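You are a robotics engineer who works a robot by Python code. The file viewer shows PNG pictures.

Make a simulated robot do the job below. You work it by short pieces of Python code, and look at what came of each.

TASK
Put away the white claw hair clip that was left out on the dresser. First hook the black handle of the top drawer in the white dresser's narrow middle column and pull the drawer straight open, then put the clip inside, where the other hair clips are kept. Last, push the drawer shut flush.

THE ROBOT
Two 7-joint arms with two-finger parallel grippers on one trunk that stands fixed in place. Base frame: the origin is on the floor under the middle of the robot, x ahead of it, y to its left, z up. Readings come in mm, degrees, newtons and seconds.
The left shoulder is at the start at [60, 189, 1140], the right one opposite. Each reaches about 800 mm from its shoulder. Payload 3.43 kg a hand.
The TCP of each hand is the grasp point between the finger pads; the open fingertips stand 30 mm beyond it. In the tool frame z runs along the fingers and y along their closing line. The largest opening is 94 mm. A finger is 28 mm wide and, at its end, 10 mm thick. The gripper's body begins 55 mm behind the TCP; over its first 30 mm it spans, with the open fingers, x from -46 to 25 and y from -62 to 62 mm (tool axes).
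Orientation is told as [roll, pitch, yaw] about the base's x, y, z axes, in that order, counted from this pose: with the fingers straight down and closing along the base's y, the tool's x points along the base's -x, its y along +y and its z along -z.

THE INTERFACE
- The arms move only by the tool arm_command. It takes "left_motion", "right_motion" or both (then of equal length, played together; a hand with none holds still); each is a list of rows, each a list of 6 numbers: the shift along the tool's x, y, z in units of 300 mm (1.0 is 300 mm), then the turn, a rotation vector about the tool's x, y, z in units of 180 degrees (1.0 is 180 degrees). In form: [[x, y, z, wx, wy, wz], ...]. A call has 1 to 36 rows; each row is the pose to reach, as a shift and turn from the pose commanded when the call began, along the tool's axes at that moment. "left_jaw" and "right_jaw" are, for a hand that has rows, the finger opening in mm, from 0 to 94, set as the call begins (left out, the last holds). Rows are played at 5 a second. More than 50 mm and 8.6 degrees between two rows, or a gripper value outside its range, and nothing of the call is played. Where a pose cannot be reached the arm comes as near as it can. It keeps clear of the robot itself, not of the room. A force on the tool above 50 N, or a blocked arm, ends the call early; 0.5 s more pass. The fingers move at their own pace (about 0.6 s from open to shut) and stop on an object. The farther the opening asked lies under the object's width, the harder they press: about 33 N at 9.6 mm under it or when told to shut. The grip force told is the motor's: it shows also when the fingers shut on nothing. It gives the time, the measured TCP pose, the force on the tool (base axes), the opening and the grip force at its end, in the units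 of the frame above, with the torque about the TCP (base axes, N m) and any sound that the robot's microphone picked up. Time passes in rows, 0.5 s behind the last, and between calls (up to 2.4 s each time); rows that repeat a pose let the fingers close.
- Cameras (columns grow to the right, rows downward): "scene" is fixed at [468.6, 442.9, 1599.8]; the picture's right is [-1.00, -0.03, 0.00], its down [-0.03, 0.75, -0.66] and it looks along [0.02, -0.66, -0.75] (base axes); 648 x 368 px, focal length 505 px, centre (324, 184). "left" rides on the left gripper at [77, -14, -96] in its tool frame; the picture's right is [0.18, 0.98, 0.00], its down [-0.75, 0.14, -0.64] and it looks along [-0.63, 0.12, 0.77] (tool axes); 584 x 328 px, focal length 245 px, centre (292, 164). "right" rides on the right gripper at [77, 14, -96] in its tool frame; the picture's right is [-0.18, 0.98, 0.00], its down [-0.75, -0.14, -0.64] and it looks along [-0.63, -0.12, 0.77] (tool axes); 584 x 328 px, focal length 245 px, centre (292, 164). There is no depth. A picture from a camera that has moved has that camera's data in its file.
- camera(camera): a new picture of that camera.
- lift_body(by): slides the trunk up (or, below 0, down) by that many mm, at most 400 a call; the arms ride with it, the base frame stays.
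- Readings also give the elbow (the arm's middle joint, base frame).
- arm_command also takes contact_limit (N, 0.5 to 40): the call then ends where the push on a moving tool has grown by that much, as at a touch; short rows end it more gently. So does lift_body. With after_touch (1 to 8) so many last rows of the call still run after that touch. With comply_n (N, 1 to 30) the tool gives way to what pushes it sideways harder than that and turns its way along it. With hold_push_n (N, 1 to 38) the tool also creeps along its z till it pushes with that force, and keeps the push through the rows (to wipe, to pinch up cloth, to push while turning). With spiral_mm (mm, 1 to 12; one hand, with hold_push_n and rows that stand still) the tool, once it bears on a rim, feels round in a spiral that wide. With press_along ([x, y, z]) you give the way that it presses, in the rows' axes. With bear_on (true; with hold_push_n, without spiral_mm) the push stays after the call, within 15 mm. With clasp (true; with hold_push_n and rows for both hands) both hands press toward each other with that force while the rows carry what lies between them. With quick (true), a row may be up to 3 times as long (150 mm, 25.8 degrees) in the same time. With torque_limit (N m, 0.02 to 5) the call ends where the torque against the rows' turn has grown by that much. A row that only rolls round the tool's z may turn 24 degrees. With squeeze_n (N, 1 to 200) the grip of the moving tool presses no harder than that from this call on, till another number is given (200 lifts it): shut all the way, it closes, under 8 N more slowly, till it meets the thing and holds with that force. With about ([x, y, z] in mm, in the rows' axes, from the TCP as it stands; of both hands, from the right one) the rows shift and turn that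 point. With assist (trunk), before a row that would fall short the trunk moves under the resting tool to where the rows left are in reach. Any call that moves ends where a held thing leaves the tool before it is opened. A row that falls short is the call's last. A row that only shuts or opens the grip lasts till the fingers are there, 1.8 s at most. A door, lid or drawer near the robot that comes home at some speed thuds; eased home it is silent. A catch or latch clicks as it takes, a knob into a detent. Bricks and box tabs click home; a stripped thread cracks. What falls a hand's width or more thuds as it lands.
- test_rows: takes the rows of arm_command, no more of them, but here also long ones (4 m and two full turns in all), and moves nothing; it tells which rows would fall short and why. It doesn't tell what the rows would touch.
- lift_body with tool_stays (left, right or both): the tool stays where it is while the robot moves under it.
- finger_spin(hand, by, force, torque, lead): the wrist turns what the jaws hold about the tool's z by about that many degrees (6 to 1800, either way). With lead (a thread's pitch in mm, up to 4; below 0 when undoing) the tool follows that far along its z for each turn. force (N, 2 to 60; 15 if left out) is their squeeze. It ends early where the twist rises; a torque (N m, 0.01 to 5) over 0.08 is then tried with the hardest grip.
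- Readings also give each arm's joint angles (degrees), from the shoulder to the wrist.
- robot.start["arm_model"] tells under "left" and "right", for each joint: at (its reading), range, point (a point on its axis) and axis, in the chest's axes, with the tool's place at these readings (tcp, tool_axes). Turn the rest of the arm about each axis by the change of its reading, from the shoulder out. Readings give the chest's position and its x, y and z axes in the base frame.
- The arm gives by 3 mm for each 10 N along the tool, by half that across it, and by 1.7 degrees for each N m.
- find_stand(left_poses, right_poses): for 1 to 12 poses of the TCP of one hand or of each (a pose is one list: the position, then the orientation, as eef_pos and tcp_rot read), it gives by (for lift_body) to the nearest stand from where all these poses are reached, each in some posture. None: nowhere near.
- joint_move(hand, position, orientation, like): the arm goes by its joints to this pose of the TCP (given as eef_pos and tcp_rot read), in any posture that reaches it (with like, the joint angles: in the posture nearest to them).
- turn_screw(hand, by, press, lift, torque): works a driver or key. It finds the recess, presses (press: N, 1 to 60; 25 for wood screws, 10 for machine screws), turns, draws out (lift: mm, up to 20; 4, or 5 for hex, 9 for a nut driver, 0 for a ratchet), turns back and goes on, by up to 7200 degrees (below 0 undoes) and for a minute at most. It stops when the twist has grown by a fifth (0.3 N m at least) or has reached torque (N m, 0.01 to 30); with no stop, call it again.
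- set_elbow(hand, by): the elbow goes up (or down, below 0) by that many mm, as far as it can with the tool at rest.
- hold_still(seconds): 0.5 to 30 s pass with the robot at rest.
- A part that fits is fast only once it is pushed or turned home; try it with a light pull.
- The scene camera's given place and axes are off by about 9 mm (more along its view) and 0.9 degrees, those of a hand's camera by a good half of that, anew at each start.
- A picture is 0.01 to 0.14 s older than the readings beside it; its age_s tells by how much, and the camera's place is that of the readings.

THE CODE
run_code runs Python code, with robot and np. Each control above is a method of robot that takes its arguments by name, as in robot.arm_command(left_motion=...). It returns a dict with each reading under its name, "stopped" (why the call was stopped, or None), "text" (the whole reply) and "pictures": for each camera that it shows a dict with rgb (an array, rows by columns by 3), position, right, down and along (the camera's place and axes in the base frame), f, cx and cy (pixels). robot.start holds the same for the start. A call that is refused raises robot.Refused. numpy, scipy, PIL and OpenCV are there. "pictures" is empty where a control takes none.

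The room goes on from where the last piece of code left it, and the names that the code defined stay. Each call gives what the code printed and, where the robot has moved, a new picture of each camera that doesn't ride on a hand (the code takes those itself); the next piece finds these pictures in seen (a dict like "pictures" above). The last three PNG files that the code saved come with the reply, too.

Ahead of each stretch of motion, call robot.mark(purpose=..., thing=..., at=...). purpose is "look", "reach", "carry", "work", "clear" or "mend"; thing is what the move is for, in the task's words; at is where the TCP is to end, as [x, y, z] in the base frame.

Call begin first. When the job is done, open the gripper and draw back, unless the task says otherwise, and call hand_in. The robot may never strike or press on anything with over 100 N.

Request:
begin()

```text
The code runs in /workdir/runs/start0.
t: 0.0
left_eef_pos: [405.2, 83.7, 1079.2]
left_tcp_rot: [0.0, 0.2, 0.0]
left_ft_force: [0.4, 0.2, 0.0]
left_wrist_torque: [-0.01, -0.01, 0.04]
left_width: 94.0
left_finger_force: 0.1
left_joint angles: [-16.9, 11.2, 12.5, 104.9, 0.0, 51.4, 17.0]
left_elbow: [179.1, 151.6, 1426.9]
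right_eef_pos: [442.2, -374.0, 1064.1]
right_tcp_rot: [-0.1, 0.1, 0.1]
right_ft_force: [1.3, 0.0, -0.2]
right_wrist_torque: [0.01, -0.02, 0.01]
right_width: 94.0
right_finger_force: 0.1
right_joint angles: [25.8, 22.1, 13.4, 89.5, 0.0, 55.0, -25.9]
right_elbow: [221.0, -265.0, 1395.3]
trunk travel left (down, up): [-712.0, 278.0]
chest position: [1.4, -0.8, 1139.0]
chest axes: [[1.0, 0.0004, -0.0015], [-0.0004, 1.0, 0.0008], [0.0015, -0.0008, 1.0]]
at 0 s; pictures: scene
```

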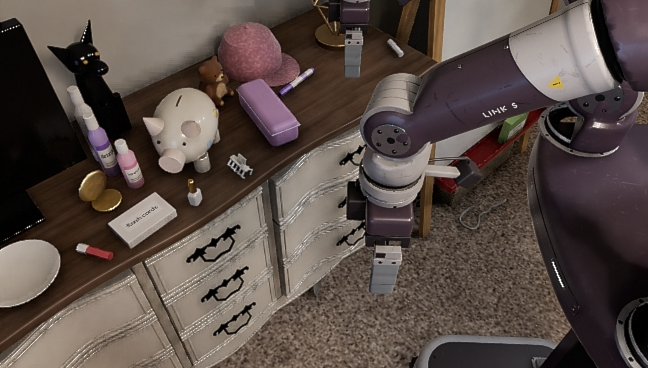

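```python
from PIL import Image
import cv2, json
print(robot.start.keys())
P={}
for c in ['scene','left','right']:
    r=robot.camera(camera=c)
    p=r['pictures'][c]; P[c]=p
    print(c,{k:v for k,v in p.items() if k!='rgb'})
    im=Image.fromarray(p['rgb']); im=im.resize((im.width*2,im.height*2),Image.LANCZOS); im.save(c+'.png')
print(robot.start['arm_model'])
```

```text
dict_keys(['stopped', 'text', 't', 'left_eef_pos', 'left_tcp_rot', 'left_ft_force', 'left_wrist_torque', 'left_width', 'left_finger_force', 'left_joint angles', 'left_elbow', 'right_eef_pos', 'right_tcp_rot', 'right_ft_force', 'right_wrist_torque', 'right_width', 'right_finger_force', 'right_joint angles', 'right_elbow', 'trunk travel left (down, up)', 'chest position', 'chest axes', 'pictures', 'arm_model'])
scene {'position': array([ 468.6,  442.9, 1599.8]), 'right': array([-0.9994, -0.0335,  0.    ]), 'down': array([-0.0252,  0.7517, -0.659 ]), 'along': array([ 0.0221, -0.6587, -0.7521]), 'f': 505.0, 'cx': 324.0, 'cy': 184.0, 'age_s': 0.052}
left {'position': array([ 328.5,   68.1, 1177.8]), 'right': array([-0.1841,  0.9829,  0.0014]), 'down': array([0.7544, 0.1405, 0.6413]), 'along': array([ 0.6301,  0.119 , -0.7673]), 'f': 244.6, 'cx': 292.0, 'cy': 164.0, 'age_s': 0.03}
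right {'position': array([ 366. , -359.4, 1160.1]), 'right': array([1.837e-01, 9.830e-01, 7.000e-04]), 'down': array([ 0.754 , -0.1413,  0.6416]), 'along': array([ 0.6308, -0.1173, -0.767 ]), 'f': 244.6, 'cx': 292.0, 'cy': 164.0, 'age_s': 0.039}
{'left': {'at': [-16.93, 11.15, 12.53, 104.94, -0.01, 51.35, 16.96], 'range': [[-129.0, 129.0], [-18.0, 155.0], [-26.0, 95.0], [2.0, 147.0], [-164.0, 164.0], [-115.0, 55.0], [-172.0, 172.0]], 'point': [[58.5, 189.6, -99.7], [58.3, 189.7, 0.3], [87.5, 180.9, 156.2], [178.7, 153.2, 287.8], [264.1, 127.1, 261.0], [401.7, 85.2, 146.4], [401.9, 85.2, 76.4]], 'axis': [[-0.0015, 0.0008, 1.0], [0.2913, 0.9566, -0.0003], [0.2913, 0.9566, -0.0003], [0.2913, 0.9566, -0.0003], [-0.7482, 0.228, 0.623], [0.2914, 0.9566, -0.0001], [-0.0018, 0.0007, 1.0]], 'slides': [False, False, False, False, False, False, False], 'tcp': [402.1, 85.1, -58.6], 'tool_axes': [[-1.0, -0.0004, -0.0018], [-0.0004, 1.0, -0.0007], [0.0018, -0.0007, -1.0]]}, 'right': {'at': [25.84, 22.14, 13.41, 89.46, 0.01, 54.96, -25.88], 'range': [[-129.0, 129.0], [-18.0, 155.0], [-26.0, 95.0], [2.0, 147.0], [-164.0, 164.0], [-115.0, 55.0], [-172.0, 172.0]], 'point': [[58.5, -188.0, -99.4], [58.3, -187.9, 0.6], [112.0, -213.9, 147.8], [220.3, -266.4, 257.0], [302.0, -306.0, 235.9], [437.7, -371.7, 130.6], [437.9, -371.8, 60.6]], 'axis': [[0.0015, -0.0008, -1.0], [0.4359, 0.9, -0.0001], [0.4359, 0.9, -0.0001], [0.4359, 0.9, -0.0001], [0.7379, -0.3575, -0.5724], [0.436, 0.8999, 0.0001], [0.0019, -0.0009, -1.0]], 'slides': [False, False, False, False, False, False, False], 'tcp': [438.1, -371.9, -74.4], 'tool_axes': [[-1.0, -0.0005, -0.0019], [-0.0005, 1.0, -0.0009], [0.0019, -0.0009, -1.0]]}}
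at 0 s; pictures: scene.png, left.png, right.png
```

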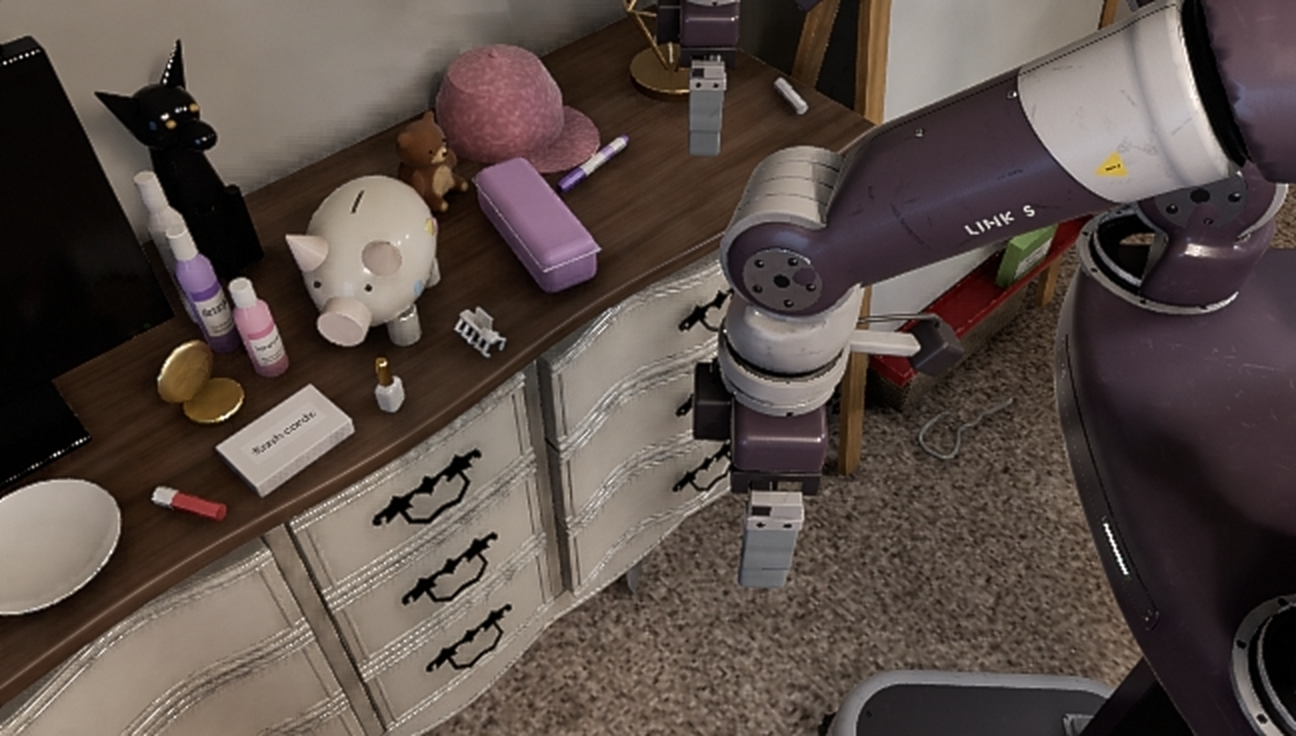

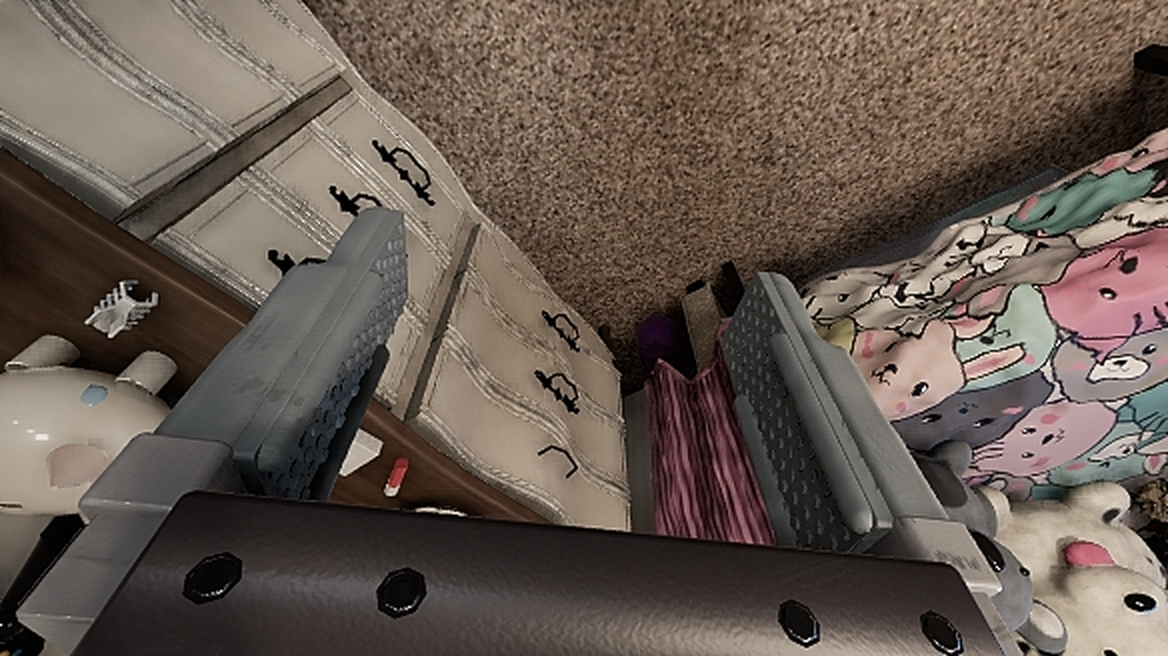

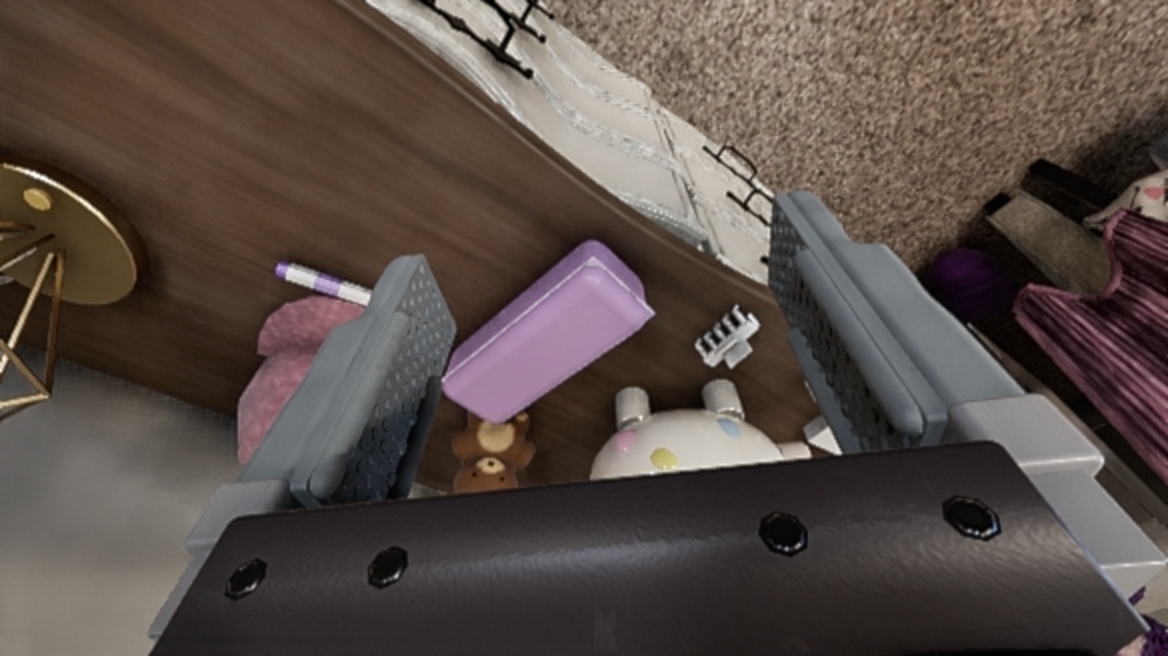

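```python
from PIL import ImageDraw
def crop(p,box,s,name,grid=10):
    x0,y0,x1,y1=box
    im=Image.fromarray(p['rgb']).crop(box).resize(((x1-x0)*s,(y1-y0)*s),Image.BICUBIC)
    d=ImageDraw.Draw(im)
    if grid:
        for x in range((x0//grid+1)*grid,x1,grid):
            X=(x-x0+.5)*s; d.line([(X,0),(X,8)],fill=(0,255,0)); d.text((X-8,9),str(x),fill=(0,255,0))
        for y in range((y0//grid+1)*grid,y1,grid):
            Y=(y-y0+.5)*s; d.line([(0,Y),(8,Y)],fill=(0,255,0)); d.text((9,Y-5),str(y),fill=(0,255,0))
        for x in range((x0//grid+1)*grid,x1,grid):
            for y in range((y0//grid+1)*grid,y1,grid):
                X=(x-x0+.5)*s;Y=(y-y0+.5)*s; d.ellipse([X-1,Y-1,X+1,Y+1],fill=(0,255,0))
    im.save(name); return im
def ray(p,u,v):
    d=np.array(p['along'])+np.array(p['right'])*(u+.5-p['cx'])/p['f']+np.array(p['down'])*(v+.5-p['cy'])/p['f']
    return np.array(p['position'],float),d/np.linalg.norm(d)
def proj(p,X):
    d=np.array(X,float)-p['position']; z=d@p['along']
    return np.array([p['cx']-.5+p['f']*(d@p['right'])/z,p['cy']-.5+p['f']*(d@p['down'])/z])
def tri(obs):
    A=np.zeros((3,3));b=np.zeros(3)
    for p,u,v in obs:
        o,d=ray(p,u,v);M=np.eye(3)-np.outer(d,d);A+=M;b+=M@o
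    X=np.linalg.solve(A,b)
    res=[np.linalg.norm(np.cross(X-ray(p,u,v)[0],ray(p,u,v)[1])) for p,u,v in obs]
    return X.round(1),np.round(res,1)
def atz(p,u,v,z):
    o,d=ray(p,u,v);return (o+d*(z-o[2])/d[2]).round(1)
crop(P['scene'],(130,135,300,345),6,'a.png')
crop(P['left'],(20,20,260,240),5,'b.png')
crop(P['right'],(300,50,430,210),7,'c.png')
```

```text
at 0 s; pictures: a.png, b.png, c.png
```

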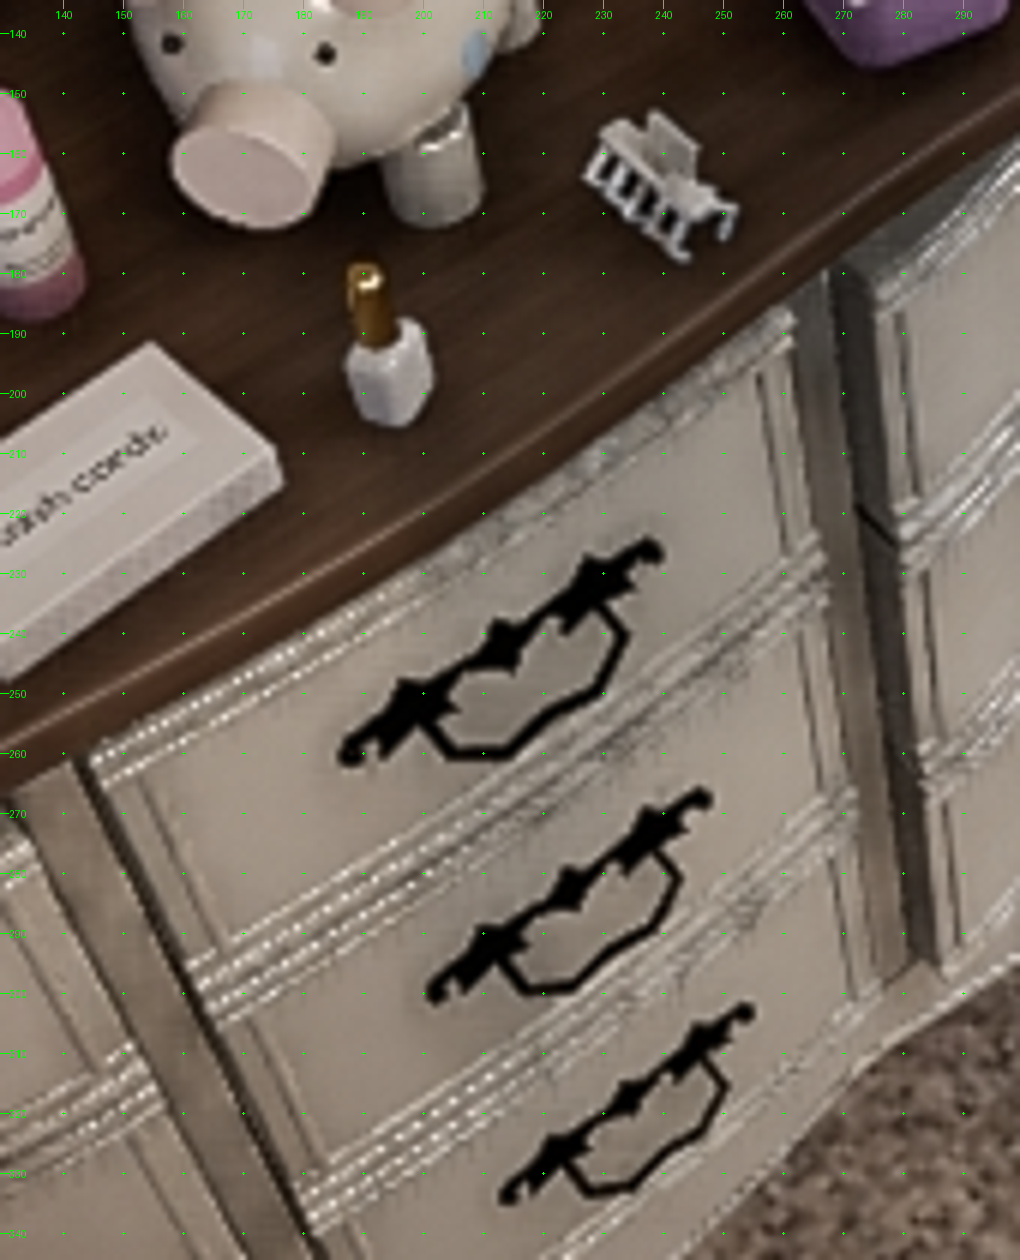

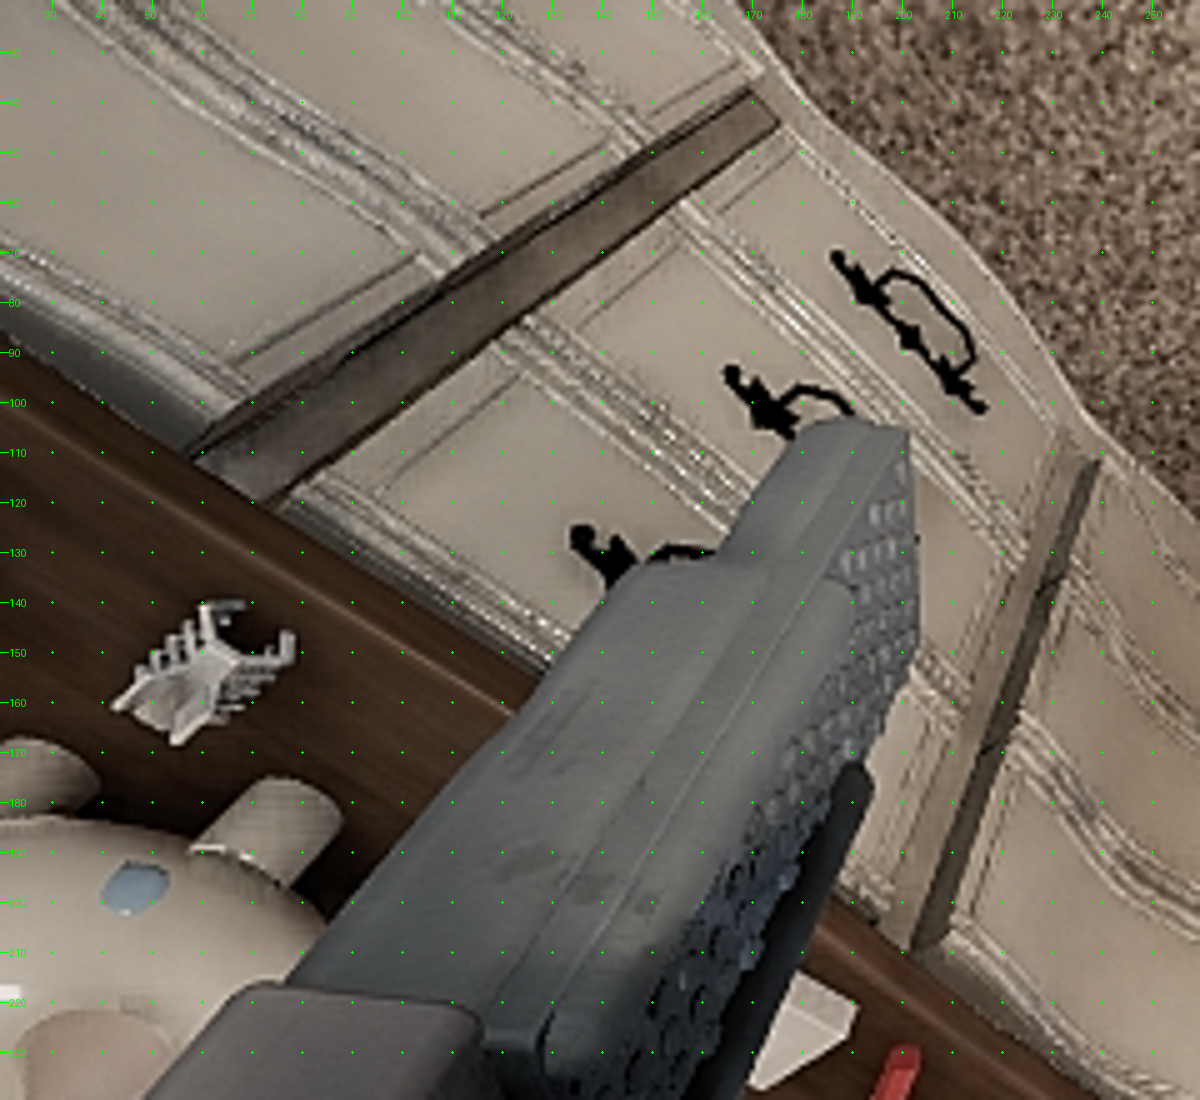

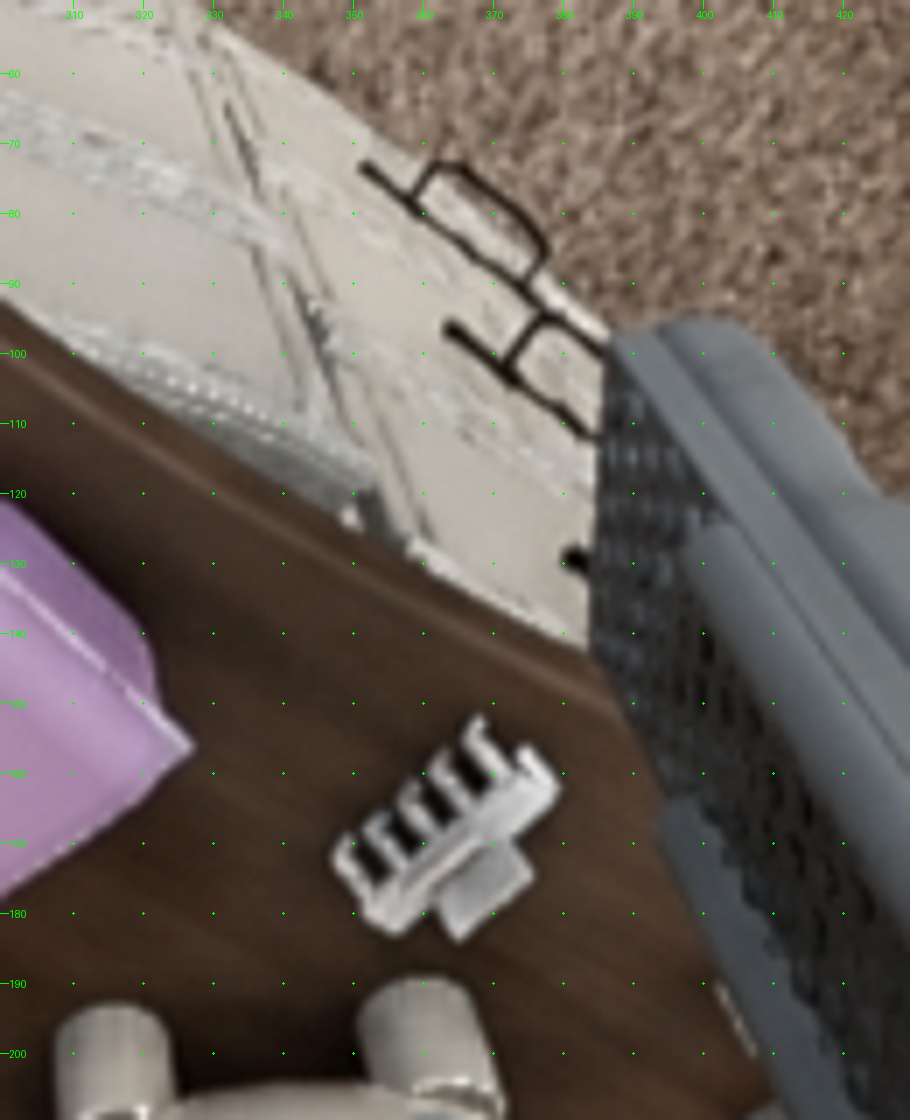

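```python
S,L,R=P['scene'],P['left'],P['right']
pts={
'h1 near end':[(S,238,226.3),(L,136,127),(R,381.5,129)],
'h2 near end':[(S,246.3,267.5),(L,166,94.3),(R,364,96.5)],
'h3 near end':[(S,253.5,303),(L,187,71),(R,351.7,73.3)],
'h3 far end':[(S,214,334),(L,215.5,101)],
'h3 near post':[(S,246,309),(L,193.5,78),(R,358.5,78.7)],
'h3 far post':[(S,222.7,326.7),(L,210,95.3),(R,374.5,91)],
'h3 mid':[(S,234,317.3),(L,201.5,87)],
'h3 bail near corner':[(S,250.3,315.3),(L,198,74),(R,362,73)],
'h3 bail far corner':[(S,227.7,333.3),(L,214,92),(R,377.5,86)],
'clip':[(S,240,164),(L,60,155),(R,363,169)],
'lipstick end':[(S,111,256),(L,201,230)],
'pig leg':[(S,202,168),(L,78,181),(R,359,194)],
'drawer corner':[(S,261,186.5),(L,77,120)],
}
for k,v in pts.items(): print(k,*tri(v))
```

```text
h1 near end [ 680.2 -218.5  700.4] [4.4 4.4 2.7]
h2 near end [ 681.4 -218.3  529.2] [3.9 5.4 4.6]
h3 near end [ 682.1 -218.1  347.6] [3.9 7.3 5.9]
h3 far end [ 781.4 -134.6  322. ] [1.8 1.8]
h3 near post [ 700.4 -197.   353.1] [4.2 7.2 7.4]
h3 far post [ 754.2 -143.8  353.1] [3.6 7.4 7.2]
h3 mid [ 734.8 -183.3  323.5] [1.6 1.6]
h3 bail near corner [ 687.6 -183.7  343.7] [4.1 7.4 7. ]
h3 bail far corner [ 741.9 -131.3  343.9] [5.1 6.6 7.4]
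clip [ 669.8 -286.   830.4] [4.9 3.4 2.7]
lipstick end [875.5 -55.5 817. ] [1.9 1.9]
pig leg [ 753.  -290.9  813.7] [7.4 6.5 2.8]
drawer corner [ 629.  -278.3  770.5] [6.1 6.1]
at 0 s; pictures: none, as the robot has not moved
```

```python
def avg(c,n=8):
    ps=[robot.camera(camera=c)['pictures'][c] for _ in range(n)]
    p=dict(ps[-1]); p['rgb']=np.mean([q['rgb'].astype(float) for q in ps],0).round().astype(np.uint8); return p
S,L,R=avg('scene'),avg('left'),avg('right')
crop(S,(60,10,330,280),4,'a.png')
crop(S,(320,0,450,310),4,'b.png')
crop(R,(120,0,430,250),4,'c.png')
for nm,c in (('L',[405.2,83.7,1079.2]),('R',[442.2,-374,1064.1])):
    for sy in (1,-1):
        print(nm,sy,[proj(S,np.array(c)+[dx,sy*yy,-30]).round(1) for dx in (14,-14) for yy in (47,57)])
```

```text
L 1 [array([372.3, 289.1]), array([372.6, 296.5]), array([395.3, 289.8]), array([395.7, 297.2])]
L -1 [array([370.2, 227.1]), array([370. , 221.2]), array([391.1, 227.7]), array([390.7, 221.7])]
R 1 [array([344.2,  72.1]), array([344.1,  75.4]), array([359.4,  72.4]), array([359.4,  75.7])]
R -1 [array([344.5,  43.2]), array([344.5,  40.3]), array([358.7,  43.4]), array([358.7,  40.6])]
at 0 s; pictures: a.png, b.png, c.png
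```

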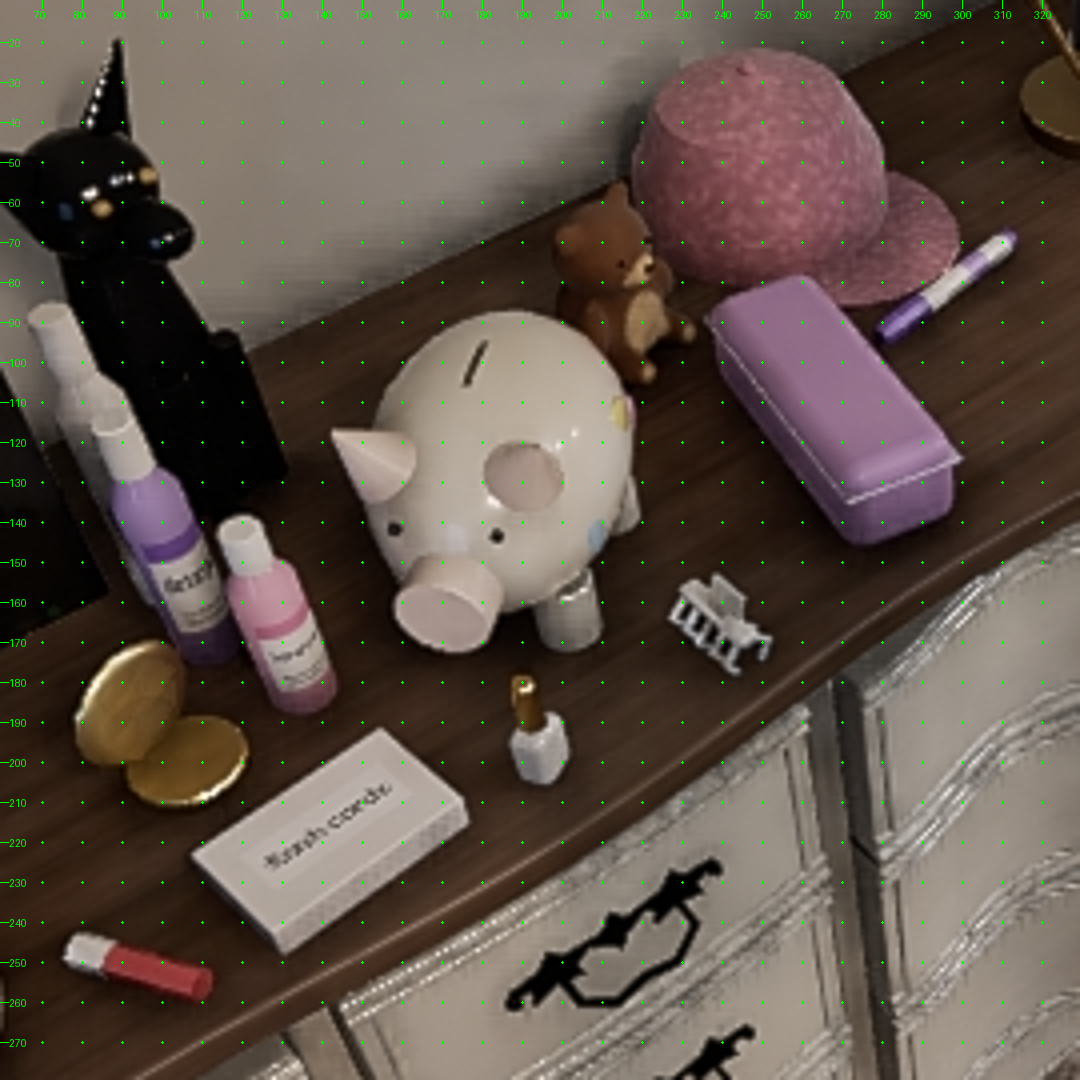

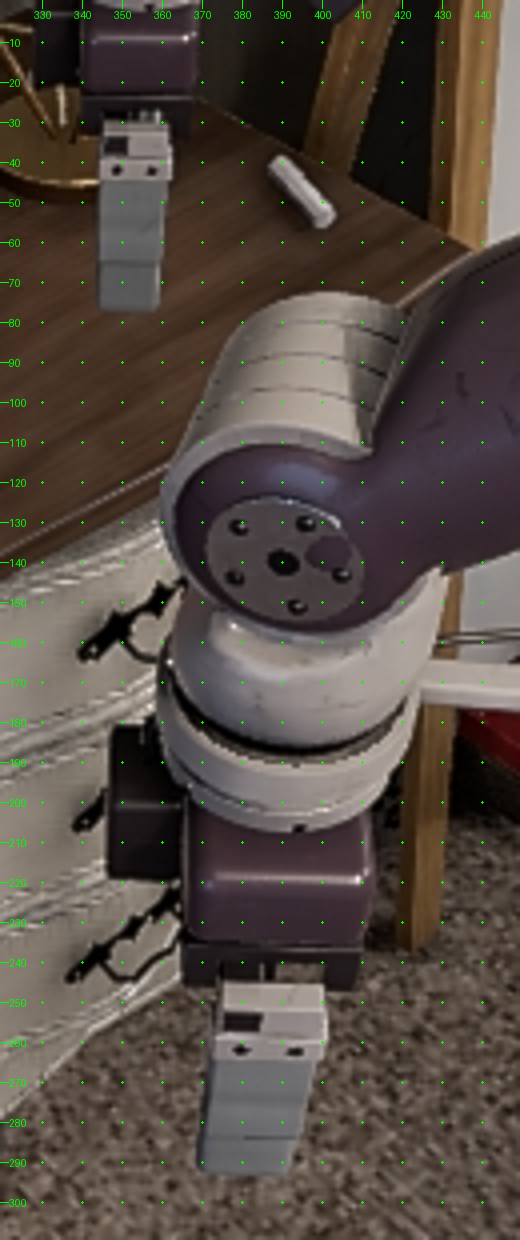

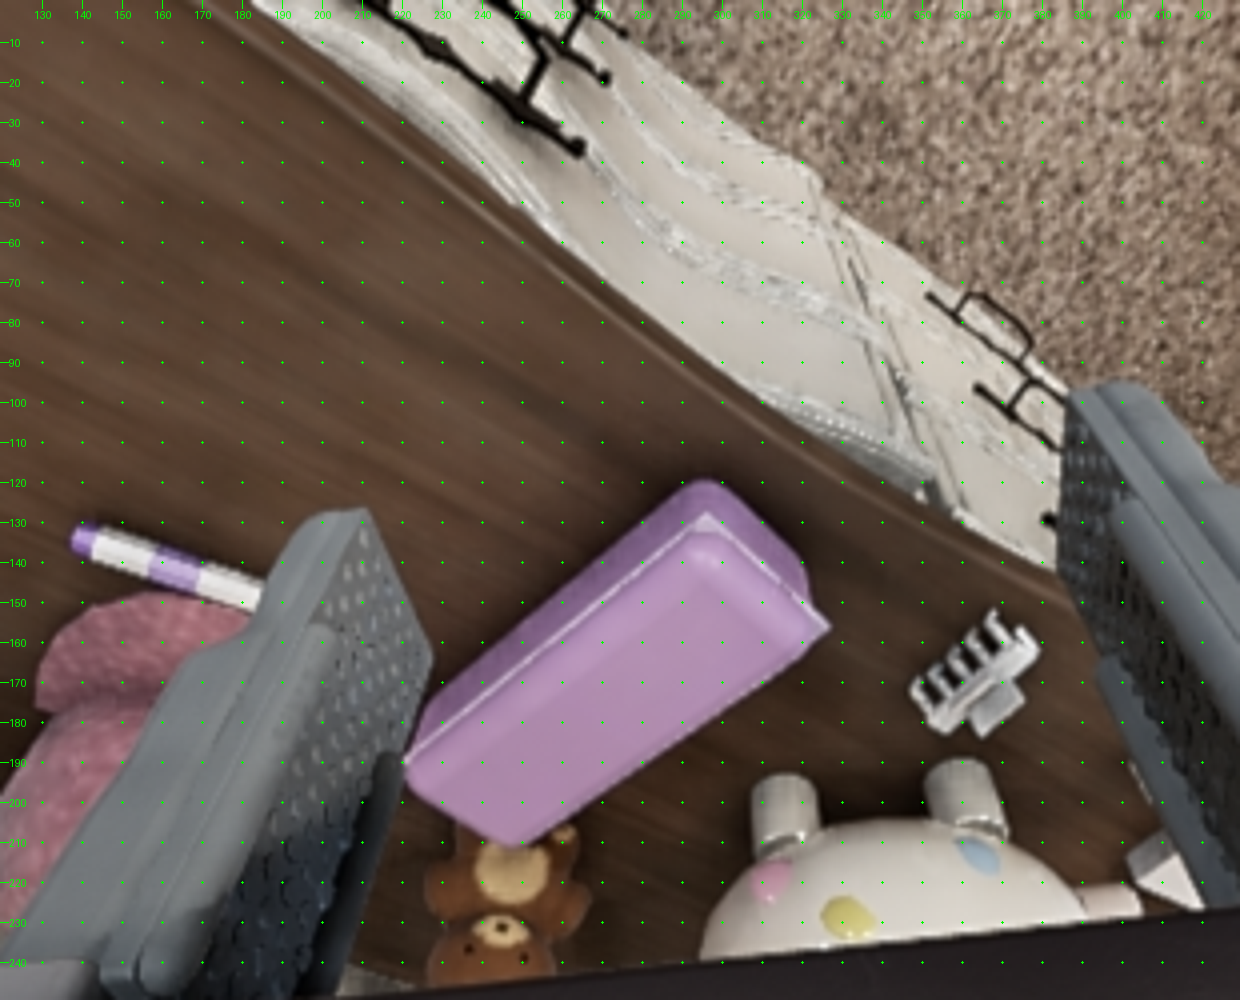

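```python
from scipy.spatial.transform import Rotation as Rot
from scipy.optimize import least_squares
S['cam']='scene';L['cam']='left';R['cam']='right'
CORR={'scene':np.zeros(6),'left':np.zeros(6),'right':np.zeros(6)}
def corr(p,c=None):
    c=CORR[p['cam']] if c is None else c
    M=np.array([p['right'],p['down'],p['along']]).T
    q=dict(p); q['position']=p['position']+M@c[:3]
    M2=M@Rot.from_rotvec(np.radians(c[3:])).as_matrix()
    q['right'],q['down'],q['along']=M2.T
    return q
PTS={
'h1 near end':[(S,238,226.3),(L,136,127),(R,381.5,129.2)],
'h2 near end':[(S,246.3,267.5),(L,166,94.3),(R,364,96.5)],
'h3 near end':[(S,253.5,303),(L,187,71),(R,351.7,73.3)],
'h3 far end':[(S,214,333.8),(L,215.5,101)],
'h3 near post':[(S,246,309),(L,193.5,78),(R,358.5,78.7)],
'h3 far post':[(S,222.7,326.7),(L,210,95.3),(R,374.5,91)],
'h2 near post':[(S,237.5,274),(L,173.3,102),(R,371.7,103)],
'h3 mid':[(S,234,317.3),(L,201.5,87)],
'lipstick end':[(S,110.5,255.5),(L,201,230.5)],
'blue':[(S,208.5,143.5),(L,46.5,197.2),(R,364,213.3)],
'yellow':[(S,214.5,112.3),(R,331,228.7)],
'case c1':[(S,299.7,123.7),(R,296,127.7)],
'case c2':[(S,271.3,135),(R,326.8,156)],
'pen':[(S,312,69),(R,139.5,134)],
'nose':[(S,221.5,75.5),(R,244.7,231.3)],
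'r1 end':[(S,341.5,162.5),(R,263.7,36.3)],
'r2 end':[(S,339.5,205.5),(R,270.2,19.2)],
'r3 end':[(S,337.3,243.3),(R,275,7.7)],
}
FIX=[(S,[405.2+14,83.7+56,1049.2],368.5,292.7),(S,[405.2-14,83.7+56,1049.2],391.5,293.3),(S,[442.2+14,-374+56,1034.1],344.3,76.8),(S,[442.2-14,-374+56,1034.1],359,77)]
def BA(extra=None):
    keys=list(PTS); X0=np.array([tri(PTS[k])[0] for k in keys])
    def f(x):
        C={'scene':x[:6],'left':x[6:12],'right':x[12:18]}; X=dict(zip(keys,x[18:].reshape(-1,3)))
        r=[C['scene']/[5,5,8,.55,.55,.55],C['left']/[3,3,4,.33,.33,.33],C['right']/[3,3,4,.33,.33,.33]]
        cache={}
        def cp(p):
            if id(p) not in cache: cache[id(p)]=corr(p,C[p['cam']])
            return cache[id(p)]
        for k in keys:
            for p,u,v in PTS[k]: r.append((proj(cp(p),X[k])-[u,v])/.5)
        for p,Y,u,v in FIX: r.append((proj(cp(p),Y)-[u,v])/1.0)
        for a,b in (('h1 near end','h2 near end'),('h2 near end','h3 near end'),('r1 end','r2 end'),('r2 end','r3 end')): r.append((X[a]-X[b])[:2]/1.)
        for a,b in (('h3 near end','h3 far end'),('h3 near post','h3 far post')): r.append((X[a]-X[b])[2:]/1.)
        if extra: r+=extra(X)
        return np.concatenate(r)
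    s=least_squares(f,np.r_[np.zeros(18),X0.ravel()],loss='soft_l1')
    x=s.x
    CORR.update(scene=x[:6],left=x[6:12],right=x[12:18])
    print('cost',s.cost,len(s.fun)-len(x),{k:v.round(2) for k,v in CORR.items()})
    X=dict(zip(keys,x[18:].reshape(-1,3)))
    for k in keys: print(k,X[k].round(1),[ (proj(corr(p),X[k])-[u,v]).round(1).tolist() for p,u,v in PTS[k]])
    return X
X=BA()
```

```text
cost 10.32290260678688 50 {'scene': array([  3.44,   3.88, -12.91,   0.24,  -0.11,  -0.42]), 'left': array([ 2.43, -1.18,  6.15, -0.08,  0.33,  0.06]), 'right': array([ 0.27, -0.39, -0.34,  0.65, -0.04, -0.13])}
h1 near end [ 680.8 -215.6  694.2] [[-0.1, -0.1], [0.1, -0.5], [0.2, 0.3]]
h2 near end [ 680.9 -215.3  522.1] [[0.0, 0.1], [-0.2, -0.2], [0.0, 0.2]]
h3 near end [ 680.9 -215.1  339.2] [[0.2, 0.1], [-0.1, -0.0], [-0.1, 0.3]]
h3 far end [ 774.  -121.6  339.1] [[0.0, -0.0], [0.1, 0.1]]
h3 near post [ 699.1 -193.6  344.7] [[-0.2, 0.0], [-0.1, 0.1], [0.0, -0.3]]
h3 far post [ 753.2 -139.8  344.7] [[0.0, -0.0], [-0.0, 0.2], [-0.0, -0.2]]
h2 near post [ 700.1 -195.3  525.6] [[-0.2, -0.5], [0.4, 0.1], [-0.1, -0.6]]
h3 mid [ 727.9 -169.   342.2] [[0.0, 0.1], [-0.1, 0.1]]
lipstick end [878.2 -50.1 814.3] [[0.0, 0.1], [-0.1, 0.0]]
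blue [ 732.1 -294.3  874.6] [[-0.1, -0.5], [0.1, 0.1], [0.0, -0.3]]
yellow [ 726.1 -357.   904.5] [[0.0, 0.0], [-0.0, 0.0]]
case c1 [ 548.5 -386.8  852.1] [[0.3, 0.2], [-0.0, 0.2]]
case c2 [ 608.  -347.6  852.4] [[0.1, 0.1], [-0.0, 0.1]]
pen [ 537.4 -652.1  809.2] [[-0.2, -0.2], [0.1, -0.2]]
nose [ 744.1 -522.   876.5] [[0.1, 0.1], [-0.1, 0.1]]
r1 end [ 452.4 -424.7  693.2] [[-0.2, -0.0], [-0.0, -0.0]]
r2 end [ 452.7 -424.8  522.1] [[-0.1, -0.1], [0.2, -0.2]]
r3 end [ 452.9 -424.6  339.6] [[0.4, 0.1], [-0.2, 0.2]]
at 0 s; pictures: none, as the robot has not moved
```

```python
Sc,Lc,Rc=corr(S),corr(L),corr(R)
crop(S,(180,215,250,270),14,'a.png',5)
crop(L,(180,62,225,107),18,'b.png',5)
crop(R,(345,65,392,115),18,'c.png',5)
def ang(a,b): d=b-a; return np.degrees(np.arctan2(d[1],d[0])).round(2), np.linalg.norm(d).round(1)
for z,a,b in ((694,(238,226.3),(188,259.8)),(522,(246.3,267.5),(202.3,299.5)),(339.2,(253.5,303),(214,333.8))):
    A=atz(Sc,*a,z);B=atz(Sc,*b,z);print(A,B,ang(A,B))
print('back edge',atz(Sc,122,97.5,803),atz(Sc,302,14,803),ang(atz(Sc,302,14,803),atz(Sc,122,97.5,803)))
O=np.array([727.4,-168.6,0]);th=np.radians(45);T=np.array([np.cos(th),np.sin(th),0]);N=np.array([-np.sin(th),np.cos(th),0]);Z=np.array([0,0,1.])
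def D(X): X=np.array(X,float)-O; return np.array([X@T,X@N,X[2]]).round(1)
def W(t,n,z): return O+T*t+N*n+Z*z
def atn(p,u,v,n):
    o,d=ray(p,u,v); return o+d*(n-(o-O)@N)/(d@N)
for uv in ((130,266),(143,260),(170,246),(200,228),(230,206),(260,185),(299,158)): print('top lower edge',D(atz(Sc,*uv,785)))
for uv in ((130,257),(170,237),(200,219),(230,198),(260,176),(299,149)): print('top hl',D(atz(Sc,*uv,803)))
for uv in ((301,100),(330,118),(360,136),(387,149.5)): print('top hl R',D(atz(Rc,*uv,803)))
for uv in ((22,100),(90,144),(118,163),(185,203),(230,238)): print('top hl L',D(atz(Lc,*uv,803)))
for uv in ((261,186.5),(144.5,261),(162,298),(267,230)): print('drawer corner',D(atn(Sc,*uv,-3)))
```

```text
[ 680.6 -215.7  694. ] [ 773.3 -123.2  694. ] (np.float64(44.94), np.float64(131.0))
[ 681.1 -215.7  522. ] [ 773.2 -123.1  522. ] (np.float64(45.16), np.float64(130.6))
[ 681.5 -215.6  339.2] [ 774.1 -121.5  339.2] (np.float64(45.46), np.float64(132.0))
back edge [1004.5 -520.1  803. ] [ 583.  -935.2  803. ] (np.float64(44.56), np.float64(591.6))
top lower edge [ 1.719e+02 -4.000e-01  7.850e+02]
top lower edge [147.1   4.4 785. ]
top lower edge [ 92.   11.2 785. ]
top lower edge [ 24.5  14.  785. ]
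top lower edge [-53.4   8.3 785. ]
top lower edge [-135.6    4.5  785. ]
top lower edge [-2.512e+02 -4.000e-01  7.850e+02]
top hl [164.   -4.5 803. ]
top hl [ 84.4   6.4 803. ]
top hl [ 17.1   8.6 803. ]
top hl [-59.2   4.5 803. ]
top hl [-142.9   -2.3  803. ]
top hl [-258.7   -8.1  803. ]
top hl R [-285.7   -6.1  803. ]
top hl R [-228.1   -4.7  803. ]
top hl R [-162.9   -2.1  803. ]
top hl R [-102.4    4.7  803. ]
top hl L [-208.9   -4.1  803. ]
top hl L [-1.018e+02 -8.000e-01  8.030e+02]
top hl L [-47.   -1.1 803. ]
top hl L [106.1  12.8 803. ]
top hl L [ 2.664e+02 -3.000e-01  8.030e+02]
drawer corner [-142.2   -3.   768.6]
drawer corner [144.1  -3.  770. ]
drawer corner [144.5  -3.  624.3]
drawer corner [-142.5   -3.   606.8]
at 0 s; pictures: a.png, b.png, c.png
```

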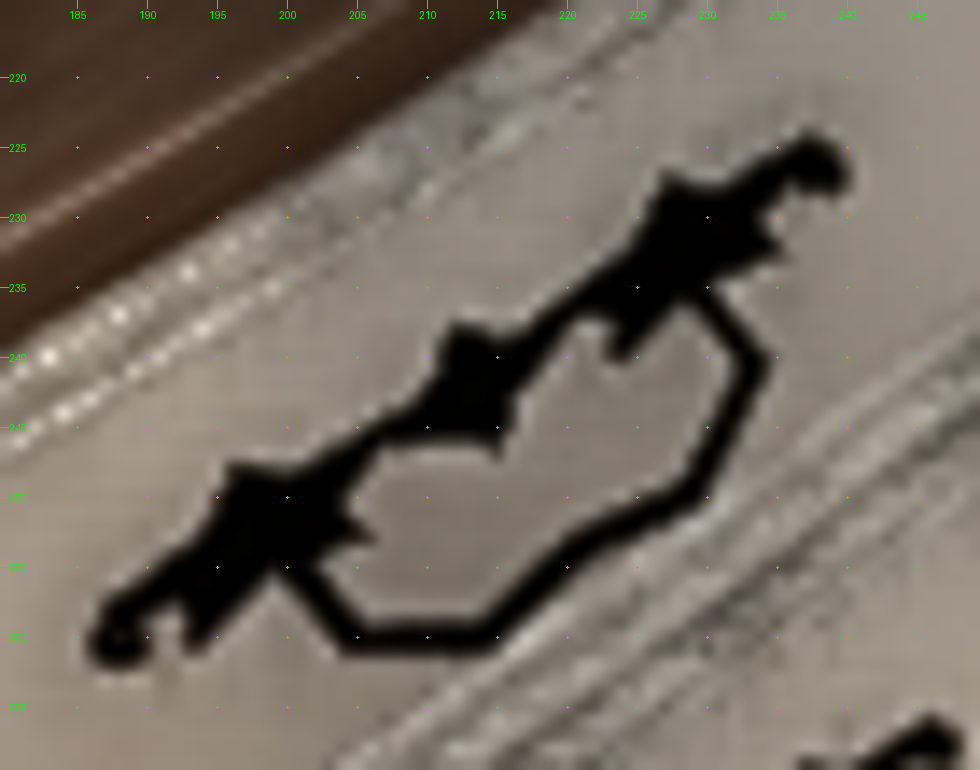

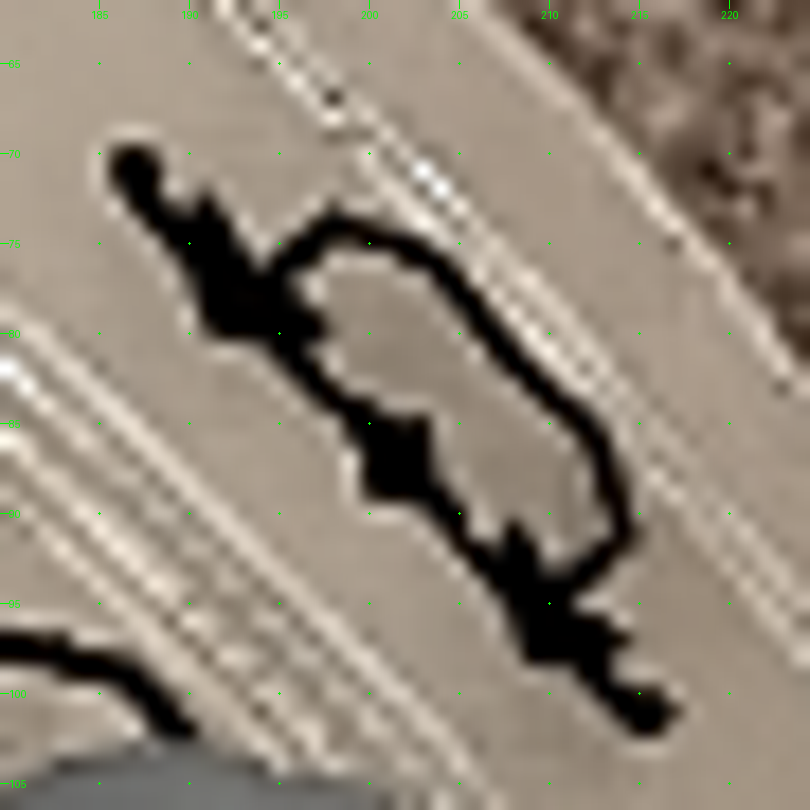

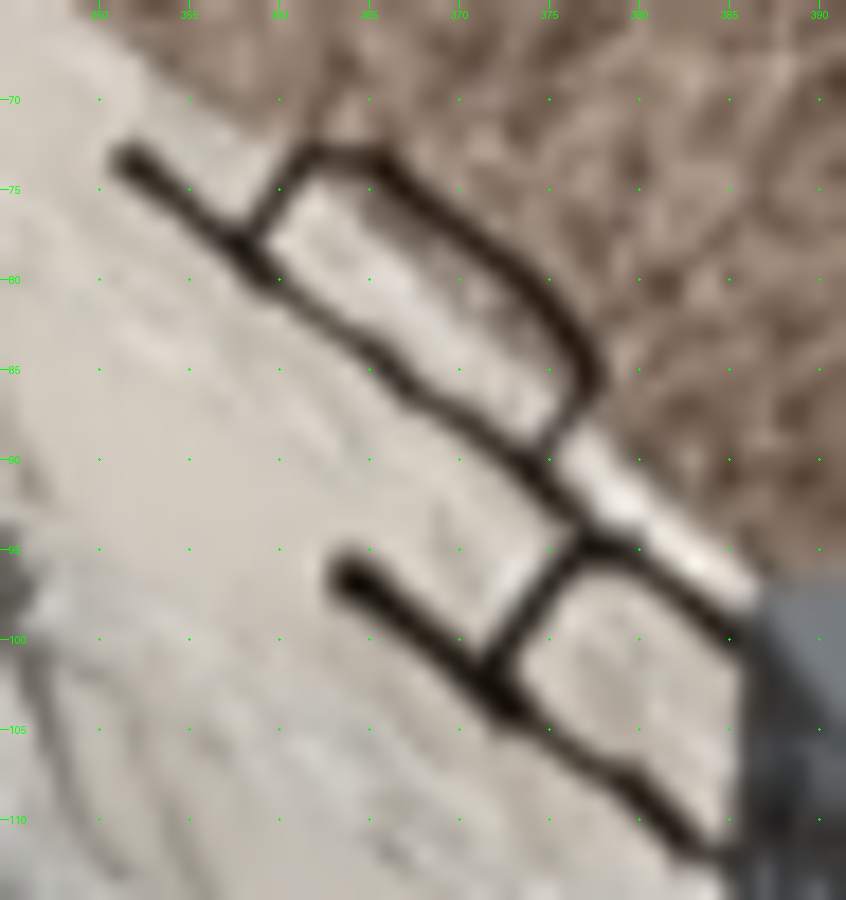

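```python
np.set_printoptions(suppress=True,precision=2)
def sh(p,dz):
    q=dict(p);q['position']=p['position']+np.array([0,0,dz]);return q
L3,R3=sh(Lc,355),sh(Rc,355)
for nm,o in {'end':[(Sc,238,226.3),(L3,187,70.8),(R3,351.7,73.3)],'c1':[(Sc,233.2,240.5),(L3,198,74),(R3,361.8,73)],'c2':[(Sc,228.7,250),(L3,203.5,75.7),(R3,365.7,73.7)],'mid':[(Sc,221,253.7),(L3,207.7,80.7),(R3,370,77)],'c3':[(Sc,214,260),(L3,212.3,85.3),(R3,374.5,80.4)],'c4':[(Sc,204.5,260),(L3,214.2,91.3),(R3,377.5,85.5)]}.items():
    Y,r=tri(o);print(nm,D(Y),r)
crop(S,(220,147,260,185),22,'a.png',5)
crop(L,(36,133,84,175),20,'b.png',5)
crop(R,(342,146,386,190),20,'c.png',5)
```

```text
end [-66.2   0.8 695. ] [0.4 0.2 0.2]
c1 [-37.2  20.4 689.1] [0.4 0.3 0.5]
c2 [-19.8  24.7 675.4] [1.  1.7 1.5]
mid [ -0.4  25.1 679.5] [0.4 0.9 0.6]
c3 [ 20.5  26.3 678.9] [1.2 0.8 1.6]
c4 [ 38.   20.4 689.2] [0.2 0.5 0.7]
at 0 s; pictures: a.png, b.png, c.png
```

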